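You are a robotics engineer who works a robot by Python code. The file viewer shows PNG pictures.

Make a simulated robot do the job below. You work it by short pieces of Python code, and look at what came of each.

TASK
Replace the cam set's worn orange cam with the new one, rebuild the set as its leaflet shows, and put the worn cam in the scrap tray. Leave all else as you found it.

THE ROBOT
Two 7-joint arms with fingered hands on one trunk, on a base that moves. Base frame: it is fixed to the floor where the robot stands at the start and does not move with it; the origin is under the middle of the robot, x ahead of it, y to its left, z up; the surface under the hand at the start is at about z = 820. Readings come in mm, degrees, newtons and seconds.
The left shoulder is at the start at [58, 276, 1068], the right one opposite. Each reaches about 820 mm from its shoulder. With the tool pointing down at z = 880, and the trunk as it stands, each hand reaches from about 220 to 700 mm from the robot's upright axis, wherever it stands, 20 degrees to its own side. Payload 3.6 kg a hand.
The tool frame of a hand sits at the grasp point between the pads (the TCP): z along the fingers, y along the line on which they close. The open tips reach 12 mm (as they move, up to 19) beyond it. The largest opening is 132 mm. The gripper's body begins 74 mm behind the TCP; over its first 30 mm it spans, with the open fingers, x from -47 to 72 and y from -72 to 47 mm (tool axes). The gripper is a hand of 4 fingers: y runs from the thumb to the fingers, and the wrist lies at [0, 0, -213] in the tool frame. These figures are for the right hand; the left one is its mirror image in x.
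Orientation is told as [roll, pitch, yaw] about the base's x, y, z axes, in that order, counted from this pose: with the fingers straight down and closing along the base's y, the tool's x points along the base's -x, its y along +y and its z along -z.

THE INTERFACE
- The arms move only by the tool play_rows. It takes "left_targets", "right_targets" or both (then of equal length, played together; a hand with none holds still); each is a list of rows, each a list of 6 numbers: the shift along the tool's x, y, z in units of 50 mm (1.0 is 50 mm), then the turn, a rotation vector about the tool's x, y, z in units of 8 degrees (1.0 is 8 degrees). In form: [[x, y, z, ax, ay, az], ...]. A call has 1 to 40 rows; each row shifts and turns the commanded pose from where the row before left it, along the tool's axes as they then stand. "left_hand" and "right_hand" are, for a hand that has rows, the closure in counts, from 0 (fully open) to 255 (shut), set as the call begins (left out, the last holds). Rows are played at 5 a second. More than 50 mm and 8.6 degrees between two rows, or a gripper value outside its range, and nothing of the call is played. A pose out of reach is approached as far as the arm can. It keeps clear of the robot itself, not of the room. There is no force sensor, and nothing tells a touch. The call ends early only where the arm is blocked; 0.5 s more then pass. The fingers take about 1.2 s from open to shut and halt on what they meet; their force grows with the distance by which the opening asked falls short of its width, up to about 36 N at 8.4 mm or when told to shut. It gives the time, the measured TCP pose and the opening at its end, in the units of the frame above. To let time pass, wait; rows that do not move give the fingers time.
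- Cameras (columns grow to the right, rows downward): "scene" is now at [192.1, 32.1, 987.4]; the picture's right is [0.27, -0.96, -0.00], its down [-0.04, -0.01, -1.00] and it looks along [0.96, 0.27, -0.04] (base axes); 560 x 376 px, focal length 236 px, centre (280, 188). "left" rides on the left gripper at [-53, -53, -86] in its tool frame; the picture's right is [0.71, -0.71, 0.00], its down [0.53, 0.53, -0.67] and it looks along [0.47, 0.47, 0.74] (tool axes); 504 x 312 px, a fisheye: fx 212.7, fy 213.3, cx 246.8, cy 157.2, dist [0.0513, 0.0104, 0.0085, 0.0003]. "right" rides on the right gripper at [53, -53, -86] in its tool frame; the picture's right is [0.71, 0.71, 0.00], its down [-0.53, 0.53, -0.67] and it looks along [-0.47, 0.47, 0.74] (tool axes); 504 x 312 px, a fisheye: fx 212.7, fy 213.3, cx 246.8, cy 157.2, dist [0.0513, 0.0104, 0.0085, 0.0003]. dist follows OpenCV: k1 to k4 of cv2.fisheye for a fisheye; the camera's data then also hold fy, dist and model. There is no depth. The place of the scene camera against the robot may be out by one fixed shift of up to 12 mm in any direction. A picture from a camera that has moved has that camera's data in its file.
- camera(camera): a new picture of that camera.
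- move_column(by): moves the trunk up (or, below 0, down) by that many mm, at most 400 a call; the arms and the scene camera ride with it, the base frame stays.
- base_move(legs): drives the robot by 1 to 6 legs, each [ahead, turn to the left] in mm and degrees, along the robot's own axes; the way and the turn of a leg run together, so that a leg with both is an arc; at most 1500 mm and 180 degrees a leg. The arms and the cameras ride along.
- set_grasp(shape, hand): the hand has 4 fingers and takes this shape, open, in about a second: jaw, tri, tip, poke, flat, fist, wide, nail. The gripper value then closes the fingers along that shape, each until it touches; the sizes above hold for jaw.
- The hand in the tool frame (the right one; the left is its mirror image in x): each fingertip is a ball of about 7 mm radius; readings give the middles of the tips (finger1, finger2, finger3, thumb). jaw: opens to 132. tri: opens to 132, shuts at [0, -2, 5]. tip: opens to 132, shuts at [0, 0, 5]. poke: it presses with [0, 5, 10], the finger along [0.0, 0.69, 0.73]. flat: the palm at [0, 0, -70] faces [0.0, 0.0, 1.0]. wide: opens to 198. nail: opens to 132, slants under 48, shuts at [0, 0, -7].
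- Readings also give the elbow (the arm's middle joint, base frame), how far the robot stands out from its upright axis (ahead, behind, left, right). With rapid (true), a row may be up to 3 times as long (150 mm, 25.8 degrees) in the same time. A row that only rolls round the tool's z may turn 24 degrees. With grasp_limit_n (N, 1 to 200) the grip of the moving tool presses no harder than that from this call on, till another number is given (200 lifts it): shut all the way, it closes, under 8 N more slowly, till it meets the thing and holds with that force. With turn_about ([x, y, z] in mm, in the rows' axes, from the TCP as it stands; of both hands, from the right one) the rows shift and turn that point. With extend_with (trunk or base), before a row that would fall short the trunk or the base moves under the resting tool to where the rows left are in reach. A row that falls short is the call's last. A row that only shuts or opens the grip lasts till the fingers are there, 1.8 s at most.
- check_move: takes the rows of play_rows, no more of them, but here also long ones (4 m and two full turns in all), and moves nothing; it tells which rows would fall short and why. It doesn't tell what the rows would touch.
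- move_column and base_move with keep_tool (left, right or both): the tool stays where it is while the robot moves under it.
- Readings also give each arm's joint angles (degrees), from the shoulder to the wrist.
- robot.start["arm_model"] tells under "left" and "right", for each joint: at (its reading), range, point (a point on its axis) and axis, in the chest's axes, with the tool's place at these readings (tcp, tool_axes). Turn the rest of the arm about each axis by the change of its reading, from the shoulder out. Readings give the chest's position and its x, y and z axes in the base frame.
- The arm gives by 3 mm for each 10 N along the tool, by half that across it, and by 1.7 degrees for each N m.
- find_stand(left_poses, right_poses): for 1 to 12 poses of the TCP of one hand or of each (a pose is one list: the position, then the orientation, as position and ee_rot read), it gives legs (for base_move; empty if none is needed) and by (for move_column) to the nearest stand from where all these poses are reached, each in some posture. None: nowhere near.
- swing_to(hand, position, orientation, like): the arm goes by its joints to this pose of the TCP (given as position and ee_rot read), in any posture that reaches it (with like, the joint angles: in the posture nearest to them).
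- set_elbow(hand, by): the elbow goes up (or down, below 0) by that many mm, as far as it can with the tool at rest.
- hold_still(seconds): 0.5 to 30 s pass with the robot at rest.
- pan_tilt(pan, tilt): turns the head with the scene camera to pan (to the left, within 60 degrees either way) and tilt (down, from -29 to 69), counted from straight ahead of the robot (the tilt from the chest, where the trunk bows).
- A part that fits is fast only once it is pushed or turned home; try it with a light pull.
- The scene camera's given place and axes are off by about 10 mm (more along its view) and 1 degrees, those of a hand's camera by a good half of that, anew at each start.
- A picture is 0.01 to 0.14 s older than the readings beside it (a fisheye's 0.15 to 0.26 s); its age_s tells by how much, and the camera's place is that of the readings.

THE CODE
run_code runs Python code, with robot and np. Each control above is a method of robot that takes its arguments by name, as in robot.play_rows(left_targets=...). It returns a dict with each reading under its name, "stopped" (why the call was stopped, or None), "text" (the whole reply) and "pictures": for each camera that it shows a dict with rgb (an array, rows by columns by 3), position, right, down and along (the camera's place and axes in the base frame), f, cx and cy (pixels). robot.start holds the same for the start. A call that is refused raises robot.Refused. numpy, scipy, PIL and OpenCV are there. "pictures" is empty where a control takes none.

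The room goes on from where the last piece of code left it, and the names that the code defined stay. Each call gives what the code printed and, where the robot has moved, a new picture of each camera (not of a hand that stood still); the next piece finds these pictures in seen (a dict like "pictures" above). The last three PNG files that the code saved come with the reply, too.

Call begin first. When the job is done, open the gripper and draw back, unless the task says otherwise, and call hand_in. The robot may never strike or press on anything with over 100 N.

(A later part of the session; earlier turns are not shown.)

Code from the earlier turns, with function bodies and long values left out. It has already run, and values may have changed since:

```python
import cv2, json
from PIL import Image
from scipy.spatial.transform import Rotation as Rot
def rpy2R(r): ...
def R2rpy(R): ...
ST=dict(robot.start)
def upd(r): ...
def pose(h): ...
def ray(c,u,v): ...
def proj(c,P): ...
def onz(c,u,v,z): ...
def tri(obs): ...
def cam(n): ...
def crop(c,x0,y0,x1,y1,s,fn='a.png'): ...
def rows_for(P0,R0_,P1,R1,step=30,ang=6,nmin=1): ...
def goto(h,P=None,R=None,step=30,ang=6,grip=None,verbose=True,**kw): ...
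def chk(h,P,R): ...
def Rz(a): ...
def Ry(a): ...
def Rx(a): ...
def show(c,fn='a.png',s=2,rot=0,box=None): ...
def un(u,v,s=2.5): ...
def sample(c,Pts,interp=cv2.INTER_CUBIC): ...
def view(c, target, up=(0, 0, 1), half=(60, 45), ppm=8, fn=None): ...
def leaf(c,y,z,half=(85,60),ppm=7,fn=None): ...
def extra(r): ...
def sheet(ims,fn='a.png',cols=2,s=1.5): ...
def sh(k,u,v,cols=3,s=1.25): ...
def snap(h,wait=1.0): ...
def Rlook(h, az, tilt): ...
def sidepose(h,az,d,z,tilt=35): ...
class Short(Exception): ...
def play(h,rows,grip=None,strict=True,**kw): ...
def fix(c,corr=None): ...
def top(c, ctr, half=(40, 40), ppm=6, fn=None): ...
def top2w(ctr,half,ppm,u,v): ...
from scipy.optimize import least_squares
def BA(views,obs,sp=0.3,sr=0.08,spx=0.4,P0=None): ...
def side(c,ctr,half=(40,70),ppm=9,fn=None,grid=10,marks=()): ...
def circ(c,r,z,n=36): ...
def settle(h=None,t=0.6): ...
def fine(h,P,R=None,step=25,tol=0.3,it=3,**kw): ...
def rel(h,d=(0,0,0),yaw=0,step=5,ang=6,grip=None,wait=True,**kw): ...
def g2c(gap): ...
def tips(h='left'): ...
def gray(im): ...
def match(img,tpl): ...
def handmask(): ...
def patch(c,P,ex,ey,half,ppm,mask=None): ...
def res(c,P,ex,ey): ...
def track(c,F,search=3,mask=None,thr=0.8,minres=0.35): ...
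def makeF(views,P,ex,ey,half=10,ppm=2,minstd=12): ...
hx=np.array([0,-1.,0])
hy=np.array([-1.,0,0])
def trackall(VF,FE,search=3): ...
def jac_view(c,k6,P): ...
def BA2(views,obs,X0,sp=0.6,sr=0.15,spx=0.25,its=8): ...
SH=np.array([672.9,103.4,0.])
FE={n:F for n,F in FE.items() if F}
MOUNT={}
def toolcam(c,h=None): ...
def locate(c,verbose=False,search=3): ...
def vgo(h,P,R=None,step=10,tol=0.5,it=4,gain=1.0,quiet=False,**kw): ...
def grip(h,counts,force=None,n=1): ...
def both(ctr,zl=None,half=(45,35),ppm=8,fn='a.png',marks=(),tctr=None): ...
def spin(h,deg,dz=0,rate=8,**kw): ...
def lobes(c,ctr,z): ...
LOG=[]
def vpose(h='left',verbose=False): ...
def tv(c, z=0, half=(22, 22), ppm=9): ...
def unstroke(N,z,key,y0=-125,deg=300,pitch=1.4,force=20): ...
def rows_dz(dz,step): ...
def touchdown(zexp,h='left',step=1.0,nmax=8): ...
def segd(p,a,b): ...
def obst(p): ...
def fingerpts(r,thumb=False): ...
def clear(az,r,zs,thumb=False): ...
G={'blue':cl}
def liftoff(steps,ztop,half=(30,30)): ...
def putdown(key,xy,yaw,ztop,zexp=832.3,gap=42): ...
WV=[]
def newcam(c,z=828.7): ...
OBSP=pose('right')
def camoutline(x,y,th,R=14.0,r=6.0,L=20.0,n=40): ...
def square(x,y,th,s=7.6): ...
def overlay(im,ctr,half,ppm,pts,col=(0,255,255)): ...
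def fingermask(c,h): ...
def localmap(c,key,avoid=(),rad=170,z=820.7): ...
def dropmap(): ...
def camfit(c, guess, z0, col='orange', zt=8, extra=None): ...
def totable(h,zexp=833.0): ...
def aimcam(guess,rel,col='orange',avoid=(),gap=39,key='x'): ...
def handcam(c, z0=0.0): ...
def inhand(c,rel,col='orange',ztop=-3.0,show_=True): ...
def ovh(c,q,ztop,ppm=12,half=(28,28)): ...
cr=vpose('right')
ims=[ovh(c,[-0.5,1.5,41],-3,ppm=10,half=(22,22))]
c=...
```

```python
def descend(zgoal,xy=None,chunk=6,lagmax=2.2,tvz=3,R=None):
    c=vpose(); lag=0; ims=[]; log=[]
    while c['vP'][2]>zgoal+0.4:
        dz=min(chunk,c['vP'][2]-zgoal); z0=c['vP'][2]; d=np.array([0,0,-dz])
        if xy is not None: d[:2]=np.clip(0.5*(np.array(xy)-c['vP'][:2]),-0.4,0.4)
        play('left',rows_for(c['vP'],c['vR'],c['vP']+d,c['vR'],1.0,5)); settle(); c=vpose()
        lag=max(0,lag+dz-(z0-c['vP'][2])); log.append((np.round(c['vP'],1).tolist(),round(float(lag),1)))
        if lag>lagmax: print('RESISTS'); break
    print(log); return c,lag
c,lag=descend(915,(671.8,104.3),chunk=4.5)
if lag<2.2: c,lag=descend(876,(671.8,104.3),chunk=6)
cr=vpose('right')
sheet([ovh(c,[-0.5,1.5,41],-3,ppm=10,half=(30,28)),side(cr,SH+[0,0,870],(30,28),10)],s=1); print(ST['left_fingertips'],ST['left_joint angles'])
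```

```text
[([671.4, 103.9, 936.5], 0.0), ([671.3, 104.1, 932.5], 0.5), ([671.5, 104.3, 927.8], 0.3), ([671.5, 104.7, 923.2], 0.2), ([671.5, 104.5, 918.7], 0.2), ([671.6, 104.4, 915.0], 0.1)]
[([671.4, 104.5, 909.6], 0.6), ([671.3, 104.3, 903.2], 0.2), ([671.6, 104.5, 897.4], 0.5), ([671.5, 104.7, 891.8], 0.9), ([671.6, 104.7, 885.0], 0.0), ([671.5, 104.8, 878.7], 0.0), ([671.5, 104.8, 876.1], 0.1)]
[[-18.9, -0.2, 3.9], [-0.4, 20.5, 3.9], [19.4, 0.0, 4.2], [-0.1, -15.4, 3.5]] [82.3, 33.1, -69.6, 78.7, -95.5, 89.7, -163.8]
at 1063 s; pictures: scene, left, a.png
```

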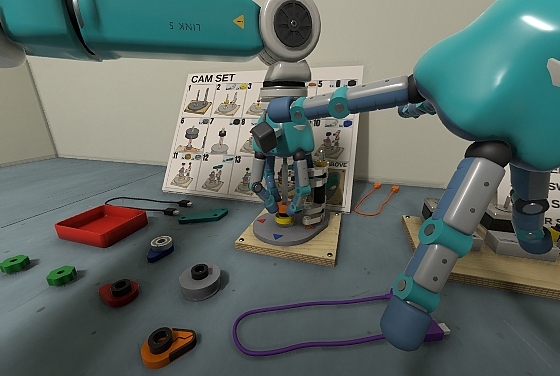

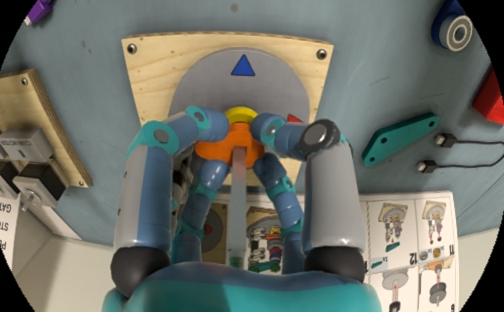

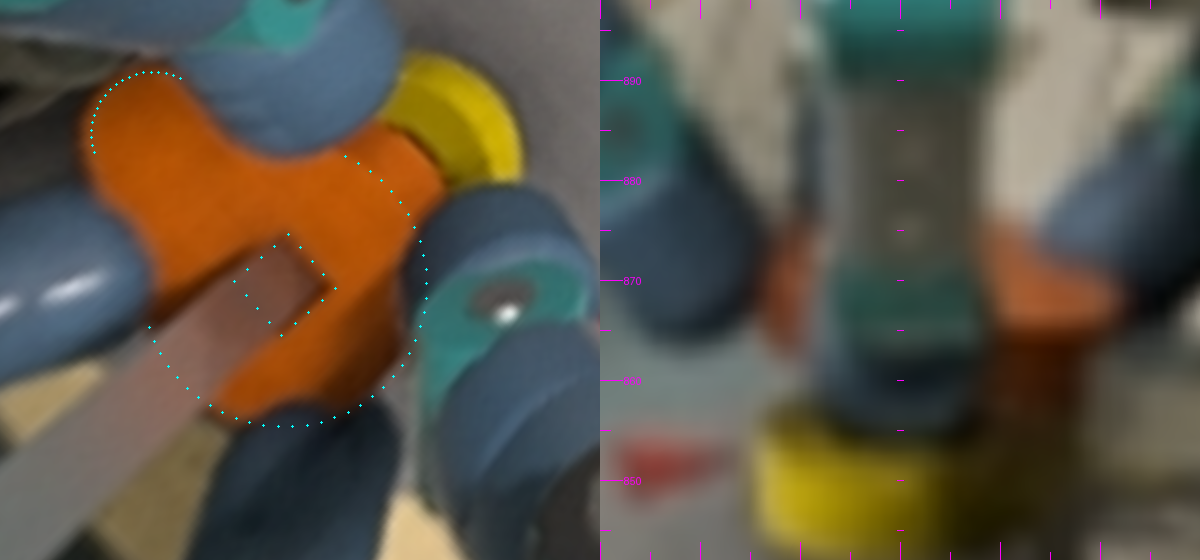

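```python
play('left',rows_dz(-1,1)); settle(); c=vpose(); print(c['vP'])
grip('left',g2c(35)); c=vpose(); print(c['vP'])
play('left',rows_dz(9,1.5)); spin('left',5,rate=2.5)
play('left',rows_dz(60,4)); play('left',rows_dz(40,8)); settle(); c=vpose('left',True); cr=vpose('right')
sheet([side(cr,SH+[0,0,875],(35,35),8,marks=[circ(SH,14,871.5,24)]),side(WV[-1] if WV[-1]['h']=='right' else [k for k in LOG if k['h']=='right'][-14],SH+[0,0,875],(35,35),8),top(c,SH+[0,-5,871.5],(35,35),8)],cols=3,s=1)
```

```text
[671.5 104.8 875.4]
gap 33.9 [[-22.6, 0.4, 3.7], [0.3, 25.2, 3.9], [22.1, 0.1, 4.9], [0.3, -20.0, 3.7]]
[672.6 105.  875.7]
left seen TCP [671.55, 103.93, 985.36] [0.05, 0.15, -129.79] read [671.5 102.5 985.1] n 40 res 0.14
at 1079 s; pictures: scene, left, a.png
```

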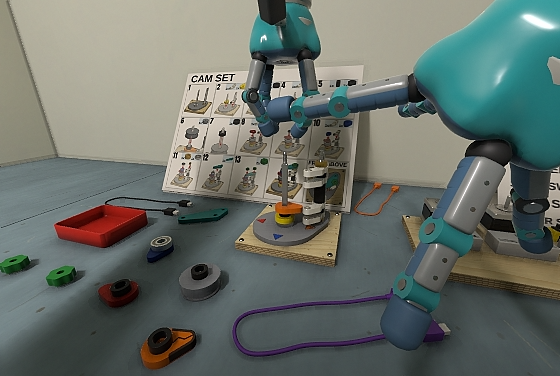

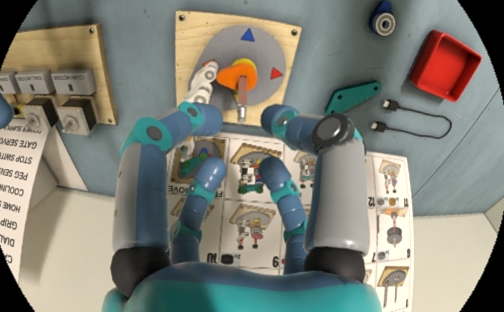

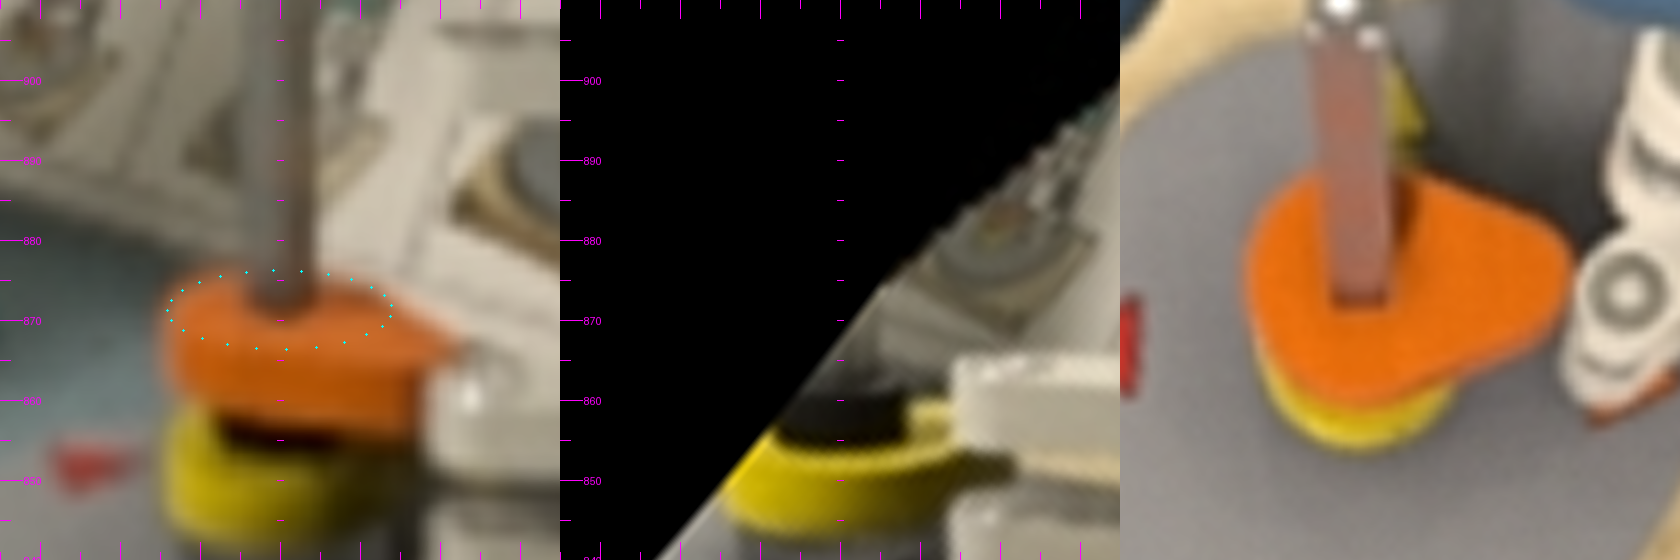

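```python
def ringfit(c,guess,z,r0,sign=1,arc=None,w=1.5,score=None):
    # fit a circle of the plane z to a brightness step; sign=+1: brighter outside
    from scipy.ndimage import map_coordinates
    im=c['rgb'].astype(np.float32); g=im.mean(2) if score is None else score(im); p=np.array(guess[:2],float); r=r0
    for it in range(4):
        A=[];b=[]; s=np.arange(-w,w+.01,.1)
        for a in np.radians(np.arange(0,360,6) if arc is None else np.arange(arc[0],arc[1],5)):
            n=np.array([np.cos(a),np.sin(a),0]); uv=proj(c,np.r_[p,z]+(r+s)[:,None]*n); v=sign*map_coordinates(g,uv[:,::-1].T,order=3,prefilter=False)
            d=np.gradient(v); d=np.clip(d-0.4*d.max(),0,None)
            if d.sum()<=0 or v[-1]-v[0]<3: continue
            A.append([n[0],n[1],1]); b.append((d*s).sum()/d.sum())
        A=np.array(A);b=np.array(b); k=least_squares(lambda k:np.r_[A@k-b,0.5*(r+k[2]-r0)],np.zeros(3),loss='soft_l1',f_scale=.15).x; p+=k[:2]; r+=k[2]
    print('ring',np.round(p,2).tolist(),'r %.2f n %d rms %.2f'%(r,len(b),np.std(A@k-b))); return p,r
goto('left',[620,215,985],[0,0,-110],step=20,verbose=False,grip=g2c(64))
goto('left',[480,205,975],[0,0,-109],step=20,verbose=False)
goto('left',[472,164,868],[0,0,-109],step=15,verbose=False); settle()
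c=vpose('left',True); localmap(c,'s',avoid=[(470,165,45),(545,171,60),(514,244,50),(594,260,50),(690,90,110),(625,392,85)])
ctr=[472,164,836]; top(c,ctr,(30,30),14,fn='a.png'); SPc=c
```

```text
left seen TCP [469.61, 163.58, 869.21] [-0.34, -0.08, -108.7] read [470.3 164.  868.2] n 0 res 0.00
local features 2
at 1086 s; pictures: scene, left, a.png
```

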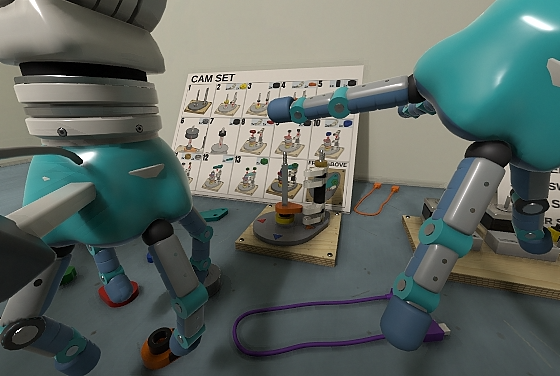

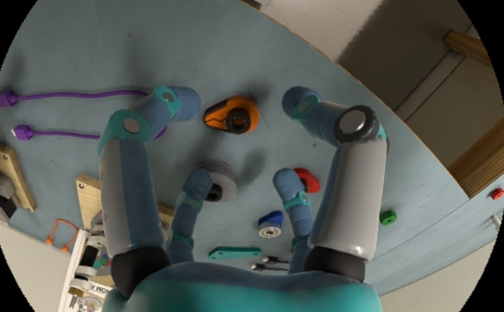

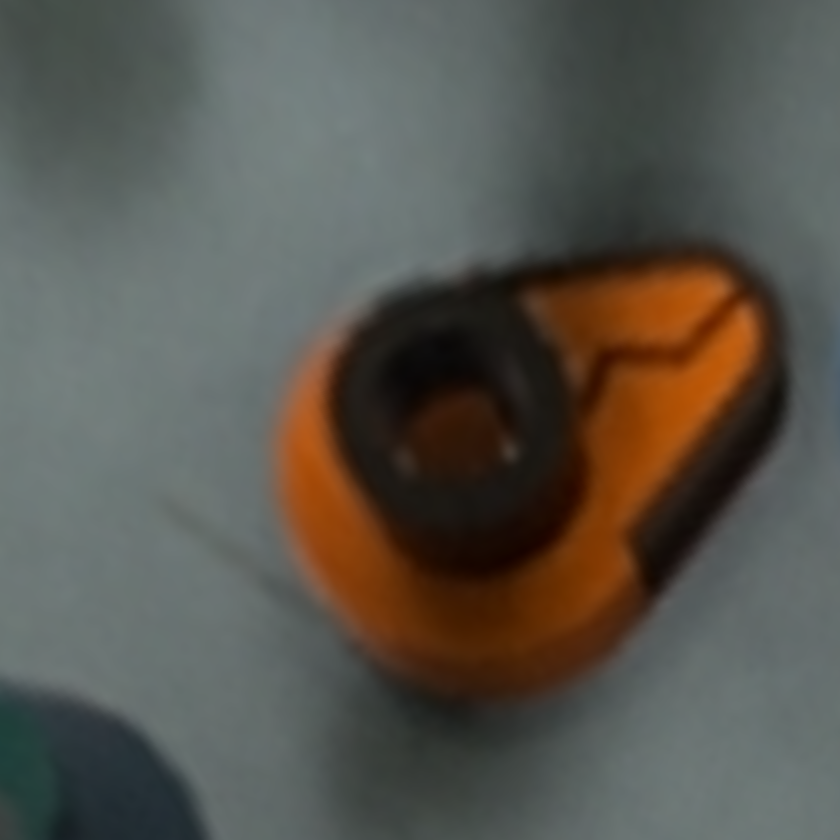

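```python
def addF(c,name,P,half=7):
    FE['tmp'+name]=dict(P=np.array(P,float),ex=hx,ey=hy,half=half,ppm=3,T=patch(c,np.array(P,float),hx,hy,half,3))
sp=np.array([473.4,162.1])
addF(SPc,'a',[478,145,828.7]); addF(SPc,'b',[479,166,836],5); addF(SPc,'c',[462,165,828.7],5)
c=vgo('left',np.r_[sp,852],[0,0,-109],step=5,it=3,grip=g2c(21.5))
a=top(c,np.r_[sp,836],(25,25),10).copy(); cv2.drawMarker(a,(250,250),(255,0,255),cv2.MARKER_CROSS,14,1)
c=vgo('left',np.r_[sp,844],[0,0,-109],step=3,it=3,tol=0.4)
b=tv(c,844-836,(25,25),10).copy(); cv2.drawMarker(b,(250,250),(255,0,255),cv2.MARKER_CROSS,14,1)
sheet([a,b],s=1); print(ST['left_fingertips'])
```

```text
left vgo [473.3 161.3 852. ] [  -0.5   -0.  -108.8] err [-0.1 -0.8 -0. ] n 3 gap 22.0 it 3
left vgo [473.5 162.2 845. ] [  -0.3    0.  -108.8] err [0.1 0.1 1. ] n 2 gap 22.0 it 3
[[-17.3, 0.7, 5.3], [0.2, 17.6, 4.4], [17.8, -0.3, 5.4], [-0.2, -17.5, 4.1]]
at 1097 s; pictures: scene, left, a.png
```

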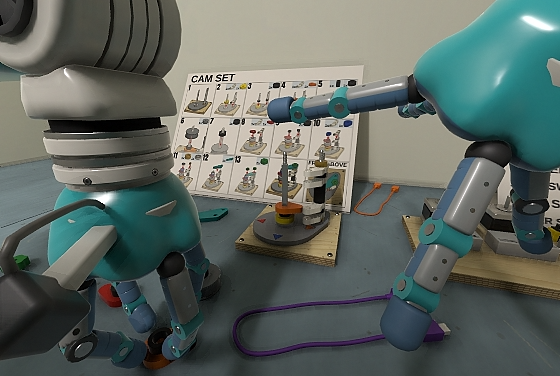

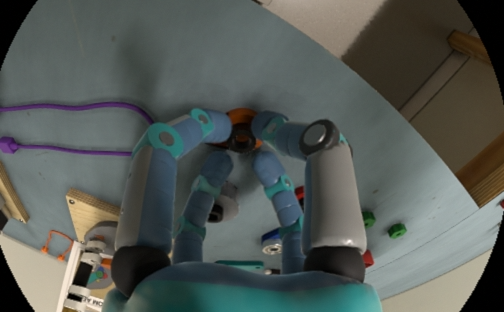

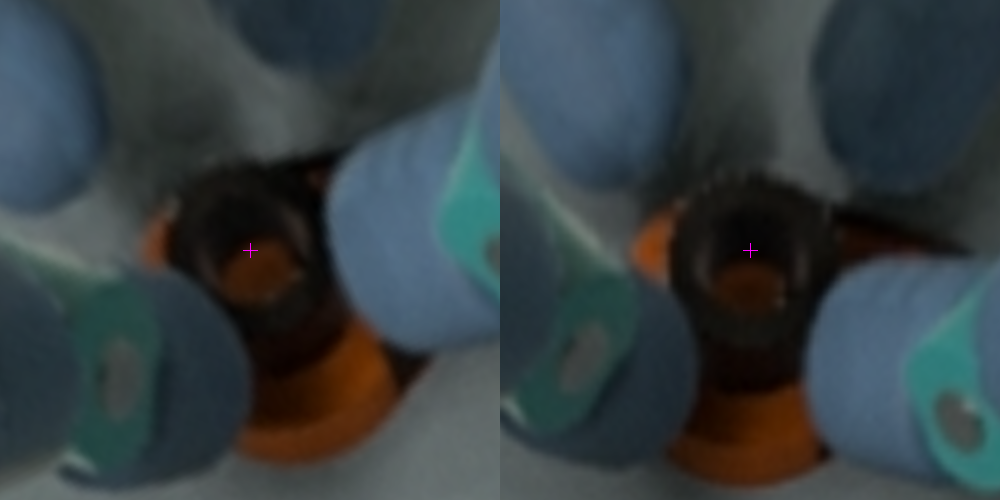

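```python
zs=[]
for dz in(-3,-1,-1,-1):
    play('left',rows_dz(dz,1)); settle(); c=vpose(); zs.append((np.round(c['vP'],1).tolist(),c['tcp'][2]))
print(zs); a=c
grip('left',255,12); b=vpose()
play('left',rows_dz(10,1)); settle(); c=vpose(); print(c['vP'],ST['left_fingertips'])
sheet([tv(k,4,(25,25),10) for k in(a,b,c)],cols=3,s=1)
```

```text
[([473.7, 162.1, 842.4], np.float64(842.2)), ([473.7, 161.0, 841.2], np.float64(840.9)), ([474.1, 160.4, 840.6], np.float64(840.8)), ([474.1, 160.2, 840.5], np.float64(840.8))]
gap 14.7 [[-9.9, -0.2, 2.7], [-0.3, 14.0, 4.5], [15.1, -0.6, 5.0], [0.4, -10.8, 4.3]]
[474.6 161.  848.2] [[-10.4, 0.6, 3.8], [0.2, 14.7, 3.5], [15.1, -0.6, 5.0], [-0.5, -11.6, 4.3]]
at 1109 s; pictures: scene, left, a.png
```

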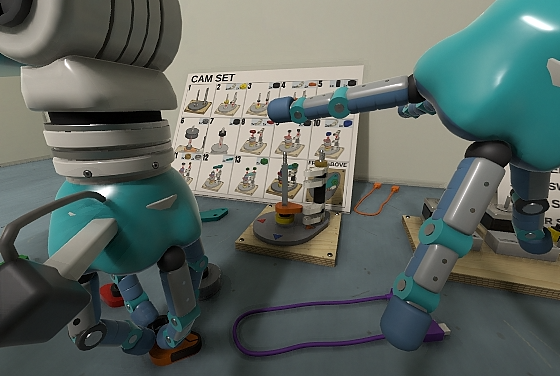

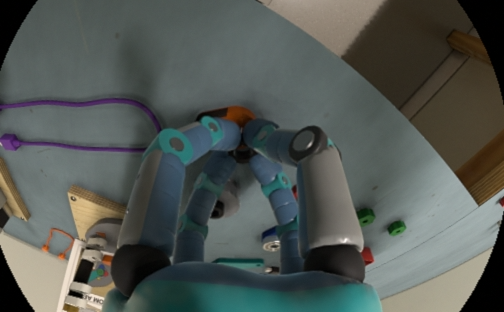

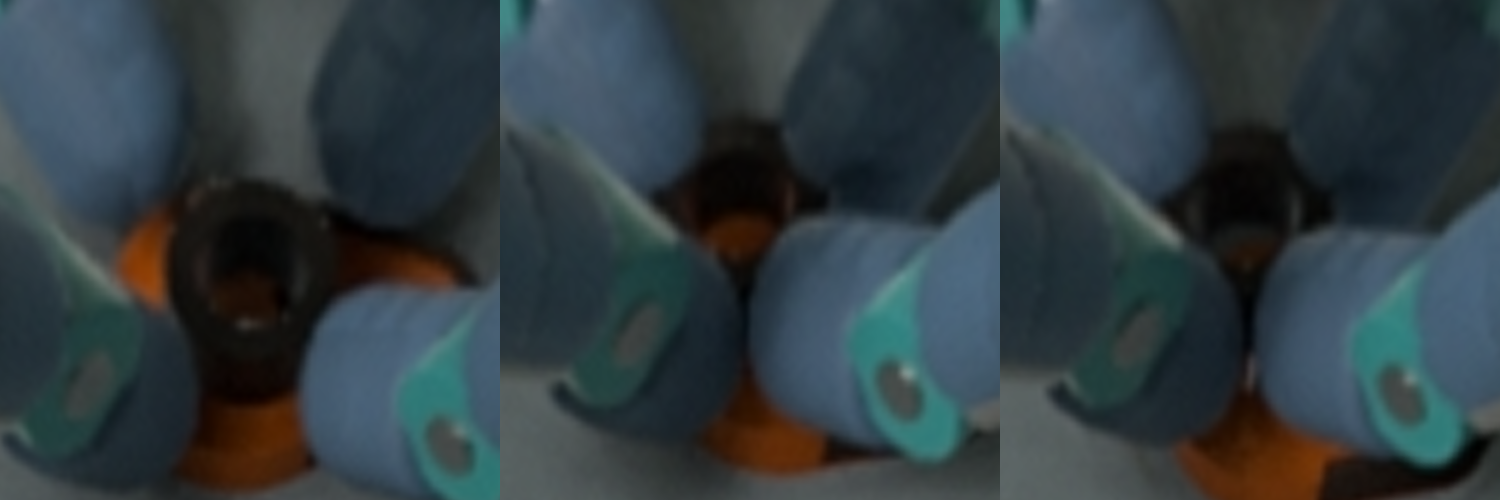

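```python
dropmap(); play('left',rows_dz(30,5))
goto('left',[485,205,975],[0,0,-109],step=12,verbose=False)
goto('left',[630,205,985],[0,0,-115],step=15,verbose=False)
goto('left',SH+[0,0,985],[0,0,-129],step=15,verbose=False); settle()
def tipctr(h='left',n=1):
    t=np.array(ST[h+'_fingertips']); return np.array([(t[0,0]+t[2,0])/2,(t[1,1]+t[3,1])/2,0])
SHL=np.array([673.7,103.6,0])
off=rpy2R([0,0,-129])@tipctr(); print(off)
c=vgo('left',SHL-off+[0,0,966],[0,0,-129],step=5,it=3); cr=vpose('right')
b=tv(c,2.2,(20,20),12).copy(); cv2.drawMarker(b,(240,240),(255,0,255),cv2.MARKER_CROSS,14,1)
sheet([side(cr,SH+[0,0,956],(20,20),12),b],s=1.3); print(ST['left_fingertips'])
```

```text
[2.4 1.5 0. ]
left vgo [671.9 101.8 965.4] [  -0.2    0.1 -129.2] err [ 0.6 -0.3 -0.6] n 36 gap 14.4 it 3
[[-9.8, 0.3, 2.7], [0.3, 14.7, 4.6], [15.1, -0.6, 5.0], [-0.5, -11.6, 4.3]]
at 1126 s; pictures: scene, left, a.png
```

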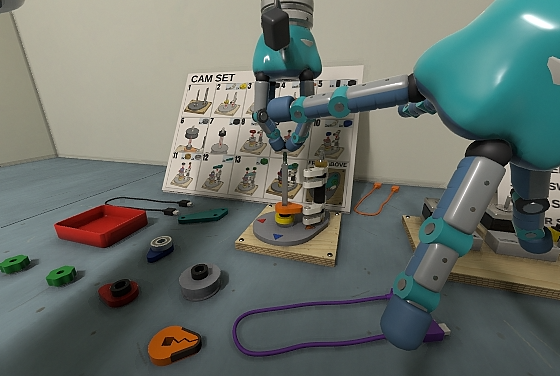

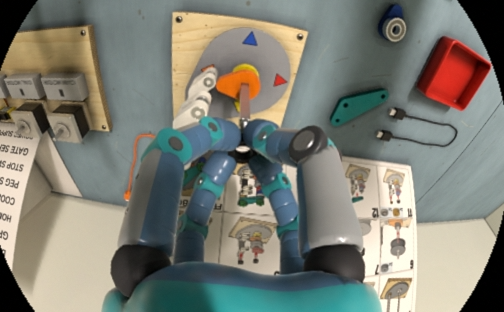

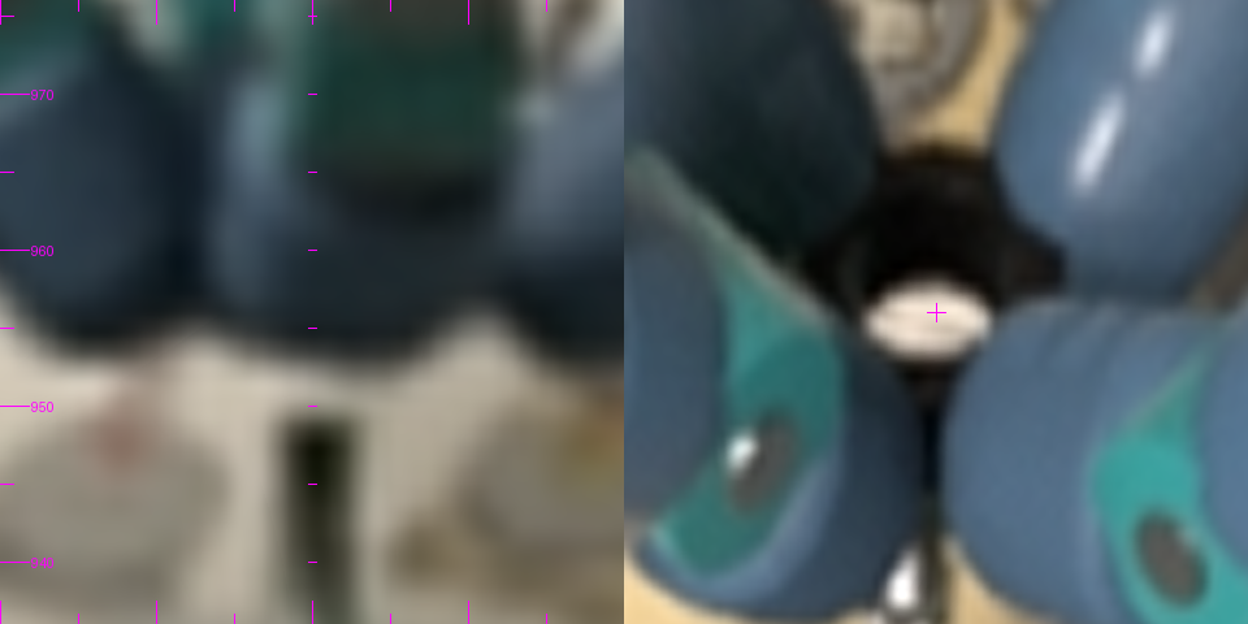

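```python
xy=(SHL-off)[:2]
c,lag=descend(950,xy,chunk=4); ims=[tv(c,2.2,(20,20),12)]
if lag<2.2:
    c,lag=descend(936,xy,chunk=3); ims.append(tv(c,2.2,(20,20),12))
sheet(ims,s=1); print(ST['left_fingertips'])
```

```text
[([671.7, 101.5, 961.7], 0.3), ([671.8, 102.0, 958.3], 0.9), ([672.2, 102.3, 953.5], 0.1), ([671.1, 101.8, 950.8], 0.9), ([671.7, 102.6, 949.5], 0.4)]
[([671.1, 101.7, 946.9], 0.4), ([671.6, 102.6, 943.6], 0.1), ([670.9, 102.6, 939.6], 0.0), ([671.1, 102.3, 937.1], 0.4), ([670.8, 102.4, 936.3], 0.8)]
[[-9.8, 0.3, 2.7], [0.6, 14.4, 4.1], [15.1, -0.6, 5.0], [-0.5, -11.6, 4.3]]
at 1145 s; pictures: scene, left, a.png
```

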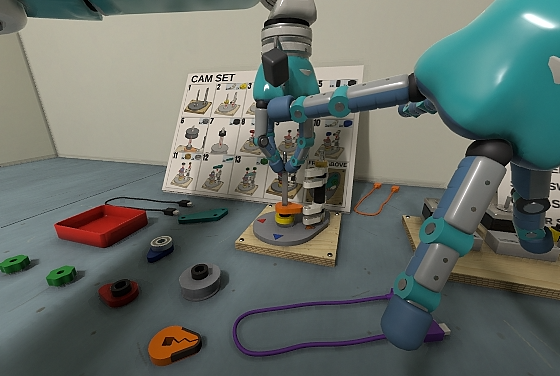

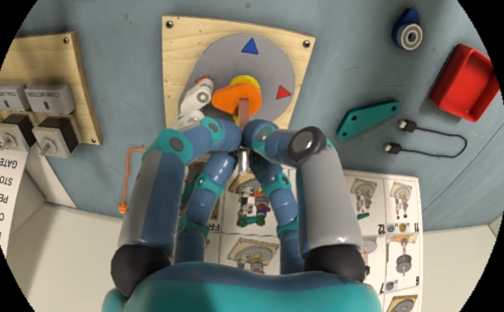

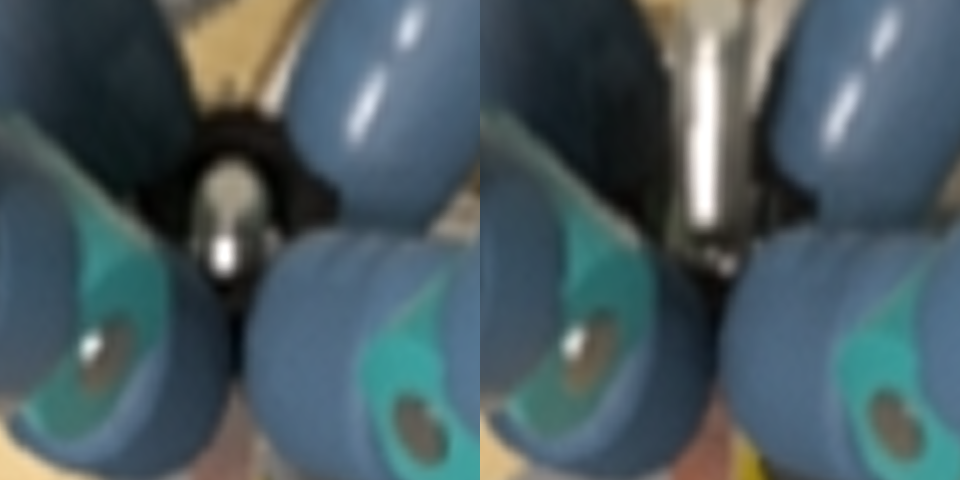

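```python
c,lag=descend(883.8,(671.1,102.4),chunk=8)
if lag<2.2:
    grip('left',g2c(28)); play('left',rows_dz(60,4)); play('left',rows_dz(40,8)); settle(); c=vpose('left',True); cr=vpose('right')
    sheet([side(cr,SH+[0,0,875],(35,35),8,marks=[circ(SH,8,878.6,24)]),top(c,SH+[0,-5,878.6],(35,35),8)],cols=2,s=1)
```

```text
[([671.0, 102.5, 927.7], 0.0), ([671.0, 102.3, 921.0], 1.3), ([670.9, 102.5, 912.3], 0.6), ([670.7, 102.5, 903.8], 0.1), ([670.7, 102.4, 895.5], 0.0), ([671.0, 102.5, 888.3], 0.8), ([671.2, 102.3, 883.2], 0.2)]
gap 28.7 [[-21.3, 0.3, 5.2], [0.6, 21.2, 5.0], [20.2, -0.7, 4.6], [0.7, -21.2, 4.9]]
left seen TCP [671.55, 102.07, 983.52] [-0.2, 0.13, -129.17] read [671.7 103.1 983.2] n 40 res 0.14
at 1174 s; pictures: scene, left, a.png
```

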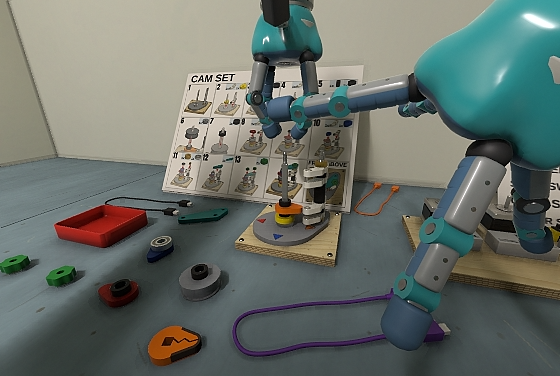

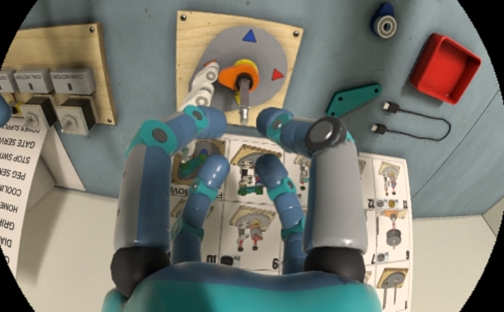

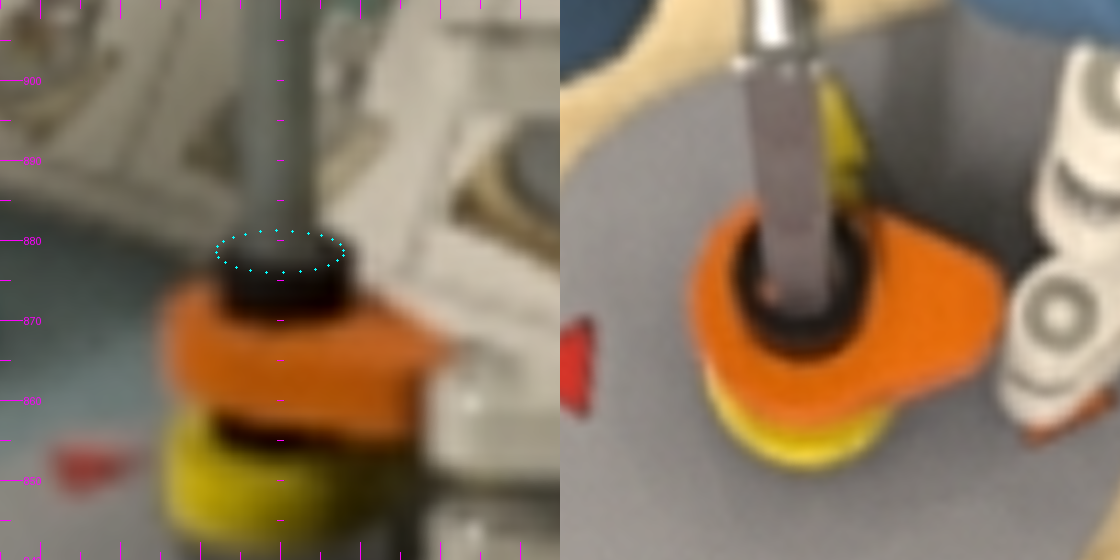

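```python
def obs_away():
    goto('right',[535,-80,975],OBSP[1],step=25,verbose=False)
def obs_back():
    goto('right',OBSP[0],OBSP[1],step=20,verbose=False); settle()
obs_away()
goto('left',[560,200,980],[0,0,-35],step=25,verbose=False,grip=0)
ax=np.array([np.cos(np.radians(10)),np.sin(np.radians(10)),0])
Rt=Rot.from_rotvec(-12*ax,degrees=True).as_matrix()@rpy2R([0,0,-35]); print(Rt[:,2])
Pc=np.array([545,171,975.]); P=Pc-Rt@MOUNT['left'][0]; print(P)
goto('left',P,Rt,step=20); settle(); c=vpose('left',True); print(c['position'])
im=top(c,[545,171,836.7],(25,25),16).astype(float); Image.fromarray((255*(im/255)**0.55).astype(np.uint8)).save('a.png'); PUc=c
```

```text
[ 0.  -0.2 -1. ]
[537.9 228.1 870.4]
left at [534.7 228.  869.2] [ -8.8  -8.4 -34.2] err [-3.2 -0.1 -1.2] 0.3 gap 131.4
left seen TCP [535.23, 227.46, 869.33] [-8.56, -8.49, -34.3] read [534.6 228.  869.4] n 4 res 0.40
[542.3 170.4 973.9]
at 1182 s; pictures: scene, right, left, a.png
```

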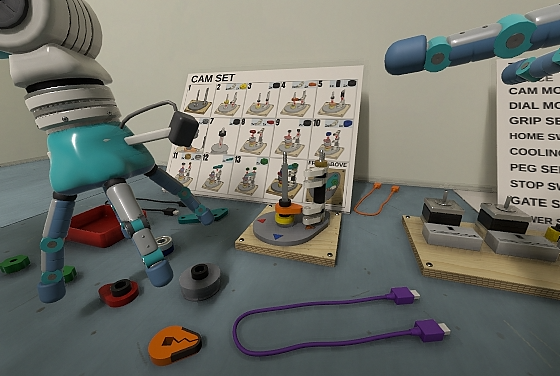

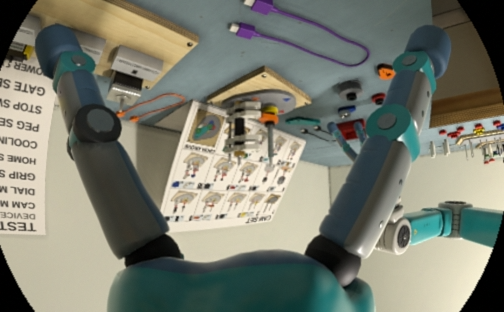

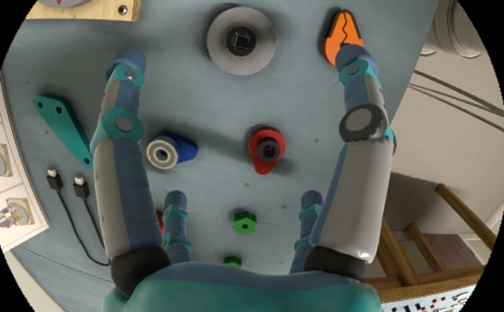

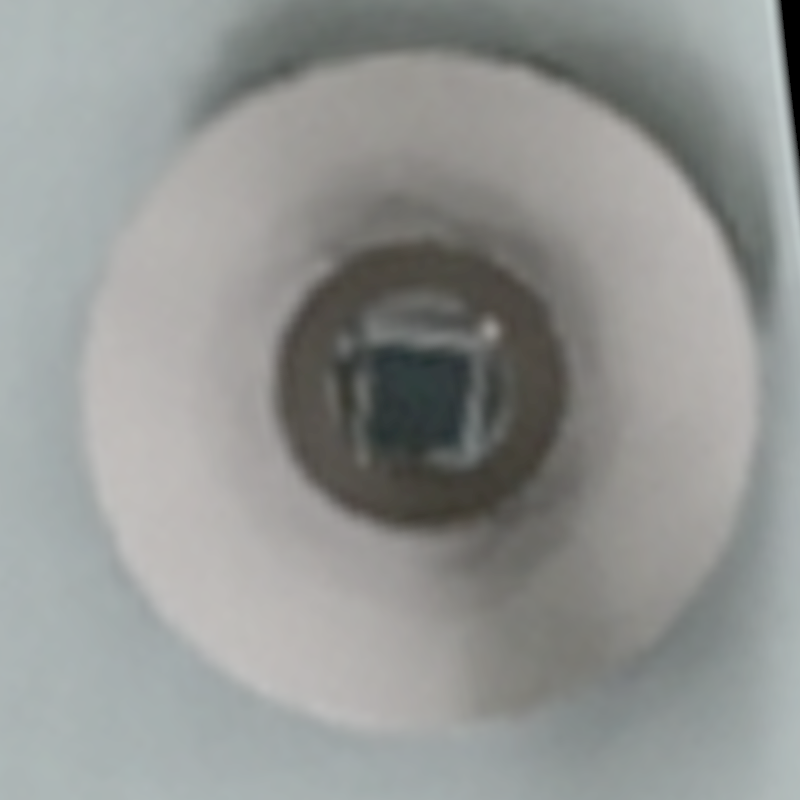

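```python
goto('left',[545.6,185,900],[0,0,-35],step=15,verbose=False,grip=g2c(64))
goto('left',[545.6,169.7,872],[0,0,-35],step=15,verbose=False); settle()
c=vpose('left',True); pp,r=ringfit(c,[545.6,169.7],836.7,21,sign=-1,arc=(20,180),score=lambda im:im[...,0]-im[...,2]*0.9)
localmap(c,'p',avoid=[(470,165,45),(545,171,50),(514,244,50),(594,260,50),(690,90,110),(625,392,85),(520,330,30),(520,410,30)])
ov=overlay(top(c,np.r_[pp,836.7],(30,30),9),pp,(30,30),9,circ(pp,r,0)[:,:2])
c=vgo('left',np.r_[pp,850],[0,0,-35],step=5,it=2,grip=g2c(50))
ov2=overlay(top(c,np.r_[pp,836.7],(30,30),9),pp,(30,30),9,circ(pp,r,0)[:,:2])
sheet([ov,ov2],s=1)
```

```text
left seen TCP [546.77, 166.63, 872.98] [-0.28, 0.28, -34.99] read [547.2 167.  873.4] n 15 res 0.19
ring [545.5, 169.43] r 21.35 n 32 rms 0.19
local features 5
left vgo [545.5 169.8 850. ] [  0.1   0.  -35. ] err [-0.   0.4 -0. ] n 17 gap 49.2 it 1
at 1188 s; pictures: scene, left, a.png
```

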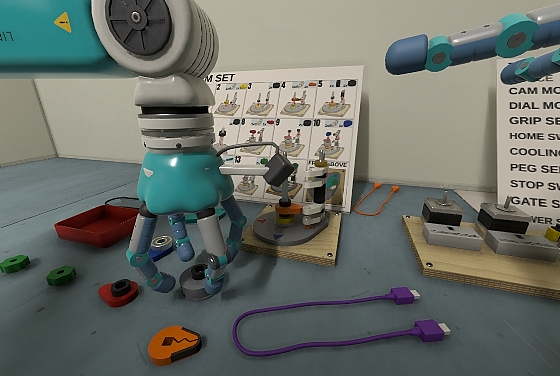

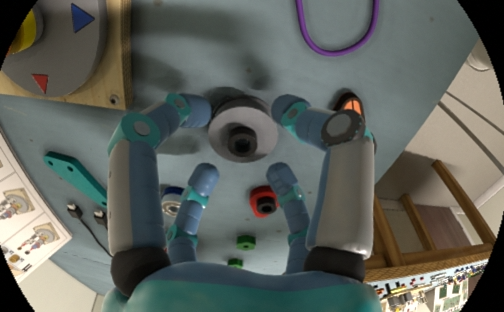

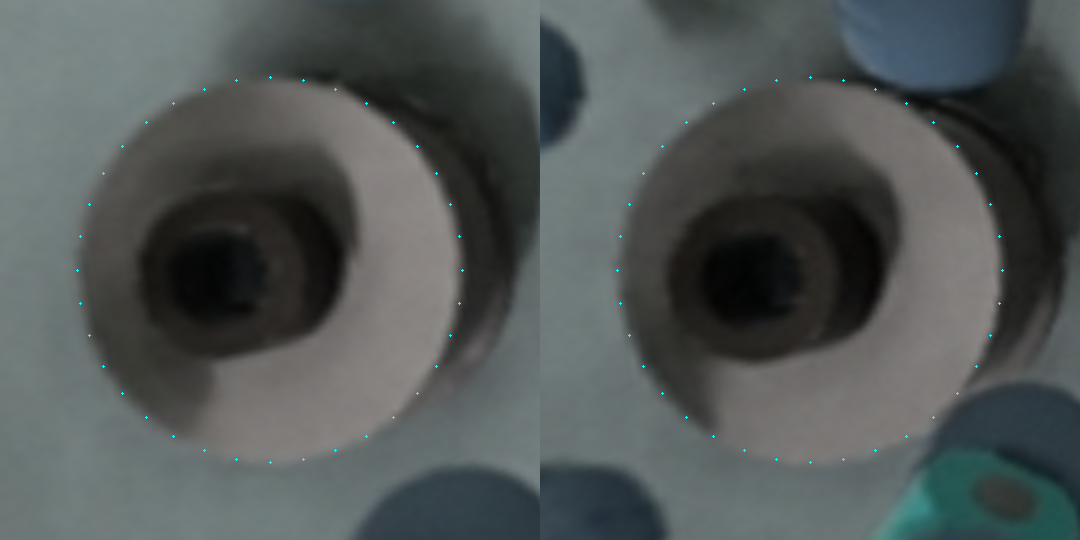

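```python
c=vgo('left',np.r_[pp,835.0],[0,0,-35],step=4,it=3,tol=0.4)
grip('left',255,15); play('left',rows_dz(15,2)); settle(); dropmap()
play('left',rows_dz(50,8))
goto('left',[560,175,985],[0,0,-35],step=12,verbose=False)
goto('left',SH+[0,0,985],[0,0,-35],step=12,verbose=False)
obs_back()
c=vgo('left',SH+[0,0,973],[0,0,-35.2],step=5,it=2); cr=vpose('right')
def cmp_(ref,c,z,half=(26,26),ppm=10):
    a=tv(ref,z,half,ppm).copy(); b=tv(c,z,half,ppm).copy()
    for im in(a,b):
        for k in(-20,-10,0,10,20):
            for j in(-20,-10,0,10,20): cv2.circle(im,(int((half[0]+k)*ppm),int((half[1]+j)*ppm)),1,(0,255,255),-1)
    return a,b
a,b=cmp_(G['pul1'],c,-2.5)
sheet([a,b,side(cr,SH+[0,0,965],(26,26),10)],cols=3,s=1); print(ST['left_fingertips'],G['pul1']['vP'])
```

```text
left vgo [545.6 169.6 835.1] [  0.    0.1 -35.4] err [0.1 0.2 0.1] n 15 gap 49.2 it 3
gap 34.1 [[-23.0, 0.7, 4.2], [0.5, 24.6, 5.3], [23.4, 0.3, 4.7], [-0.2, -22.9, 4.9]]
left vgo [673.1 103.7 973. ] [  0.    0.3 -35.4] err [ 0.2  0.3 -0. ] n 46 gap 34.2 it 2
[[-23.0, 0.7, 4.2], [0.5, 24.6, 5.3], [23.4, 0.3, 4.7], [-0.2, -22.9, 4.9]] [672.7 102.8 973.1]
at 1212 s; pictures: scene, right, left, a.png
```

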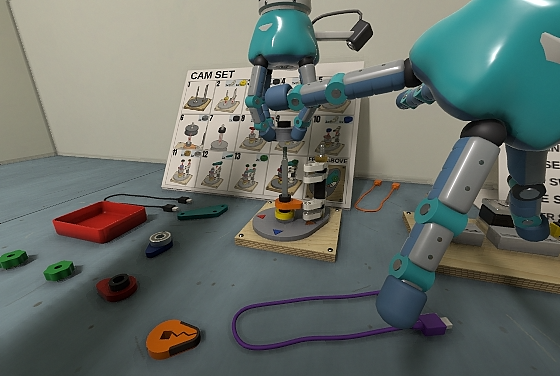

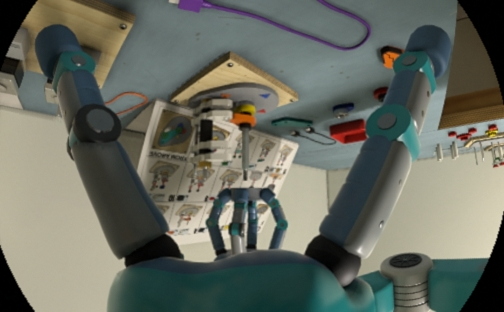

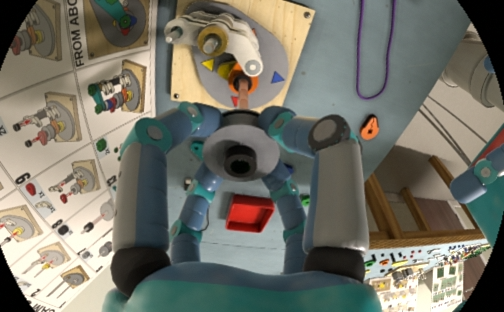

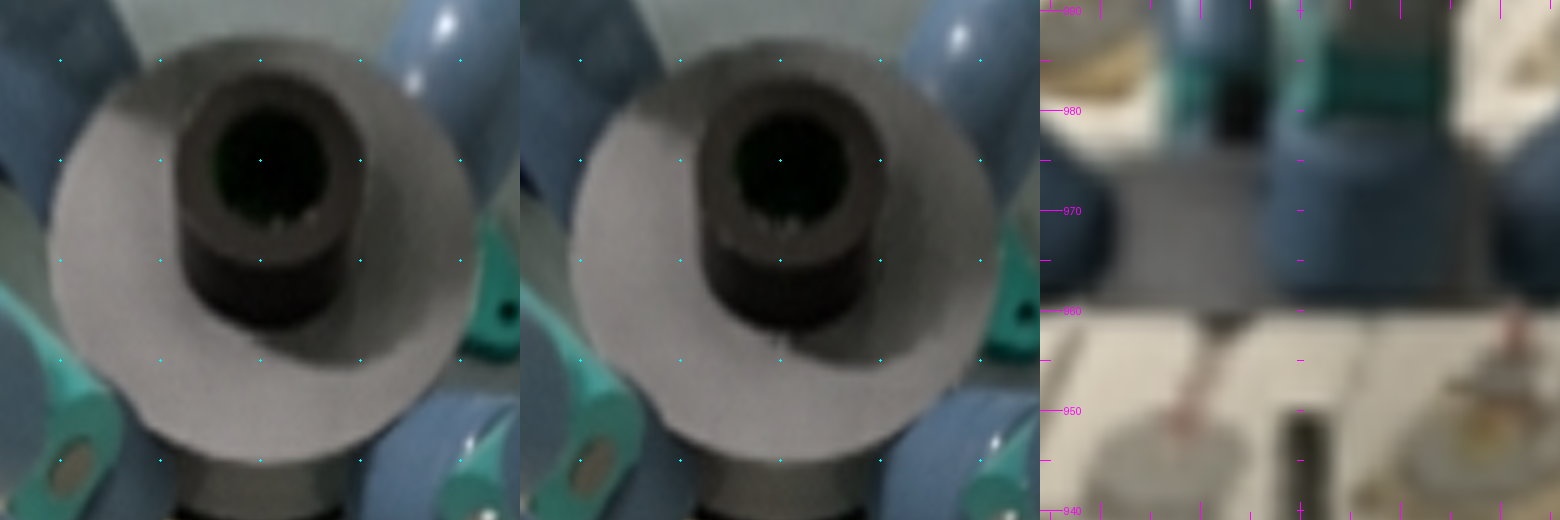

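```python
xy=(672.8,102.8)
c=vgo('left',np.r_[xy,965.5],[0,0,-35.2],step=3,it=4,tol=0.4)
ims=[]
for zg,ch in((950,4),(939,2.5),(922,3)):
    c,lag=descend(zg,xy,chunk=ch); ims.append(tv(c,-2.5,(26,26),9))
    if lag>2.2: break
cr=vpose('right'); ims.append(side(cr,SH+[0,0,c['vP'][2]],(26,26),9)); sheet(ims,cols=4,s=1)
```

```text
left vgo [672.9 102.9 965.7] [  0.3  -0.  -35.5] err [0.1 0.1 0.2] n 48 gap 34.2 it 2
[([671.9, 102.6, 961.6], 0.0), ([672.8, 102.1, 957.8], 0.3), ([672.2, 102.4, 954.1], 0.5), ([672.3, 101.8, 950.1], 0.5)]
[([672.6, 102.3, 947.4], 0.0), ([672.4, 102.9, 944.8], 0.0), ([672.9, 102.7, 942.7], 0.3), ([673.0, 102.7, 939.5], 0.0), ([672.9, 102.8, 938.8], 0.0)]
[([672.7, 102.8, 936.7], 0.8), ([672.7, 102.8, 934.3], 1.4), ([672.4, 102.8, 930.8], 0.9), ([672.8, 102.7, 927.9], 1.1), ([672.4, 102.8, 925.6], 1.7), ([672.8, 102.4, 921.6], 0.8)]
at 1244 s; pictures: scene, left, a.png
```

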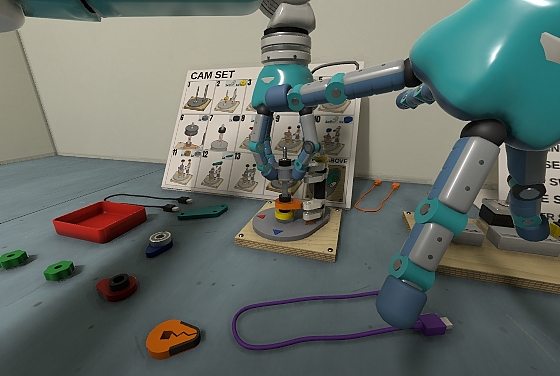

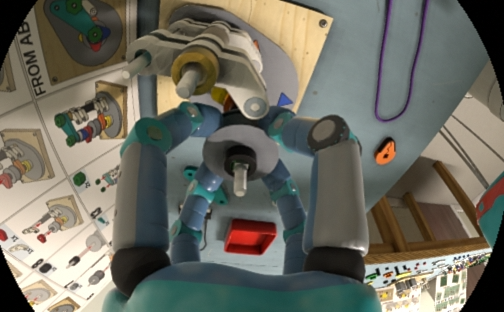

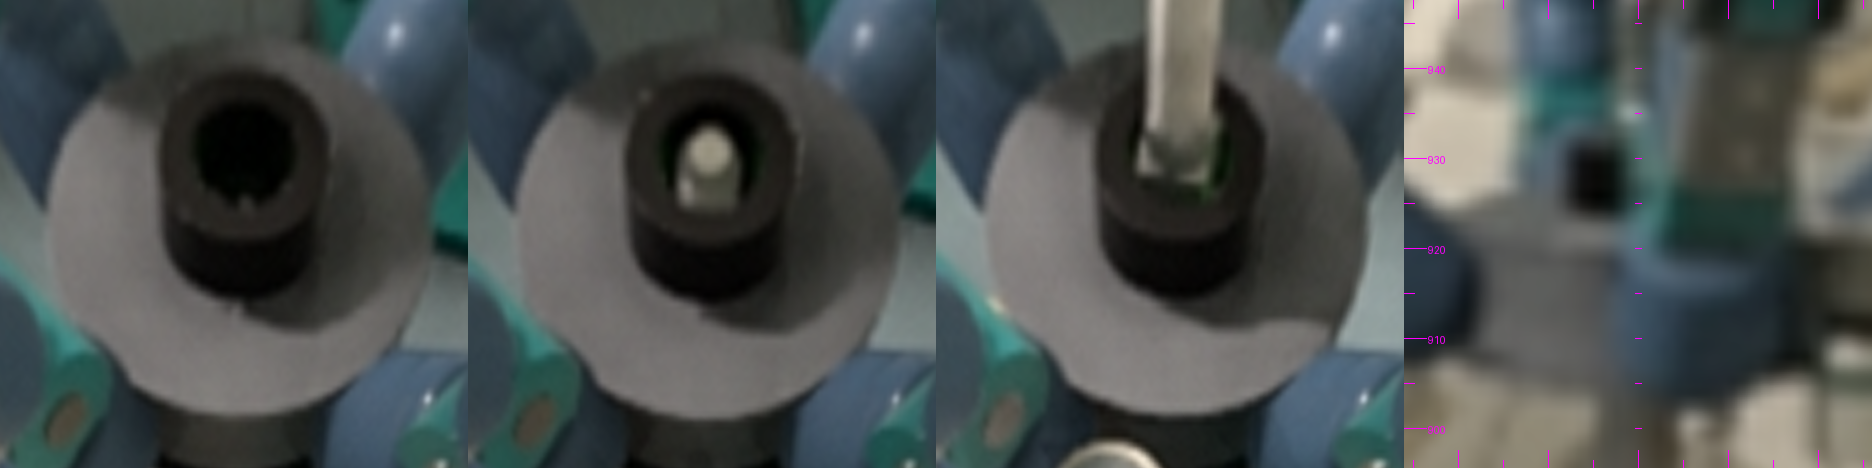

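```python
c,lag=descend(893,xy,chunk=6)
def seat(n=3):
    c=vpose(); zs=[c['vP'][2]]
    for i in range(n):
        play('left',rows_dz(-1,1)); settle(); c=vpose(); zs.append(c['vP'][2])
    print('seat',np.round(zs,1).tolist()); return c
if lag<2.2:
    c=seat(3); play('left',rows_dz(1,1))
    grip('left',g2c(47)); play('left',rows_dz(50,4)); play('left',rows_dz(40,8)); settle(); c=vpose('left',True); cr=vpose('right')
    sheet([side(cr,SH+[0,0,885],(35,35),8,marks=[circ(SH,21,894.5,36),circ(SH,8.3,901.7,24)]),top(c,SH+[0,-5,894.5],(35,35),8)],cols=2,s=1)
```

```text
[([672.5, 102.6, 916.5], 0.8), ([672.4, 102.7, 909.6], 0.0), ([672.5, 102.8, 904.2], 0.7), ([672.7, 102.4, 897.7], 0.1), ([672.8, 102.4, 892.6], 0.0)]
seat [892.6, 892.5, 892.5, 891.9]
gap 48.4 [[-30.7, 0.3, 4.8], [-0.6, 30.5, 5.6], [30.2, 0.5, 4.9], [-0.1, -29.8, 5.2]]
left seen TCP [673.73, 104.15, 979.99] [0.28, 0.04, -35.4] read [674.1 104.9 980. ] n 47 res 0.15
at 1270 s; pictures: scene, left, a.png
```

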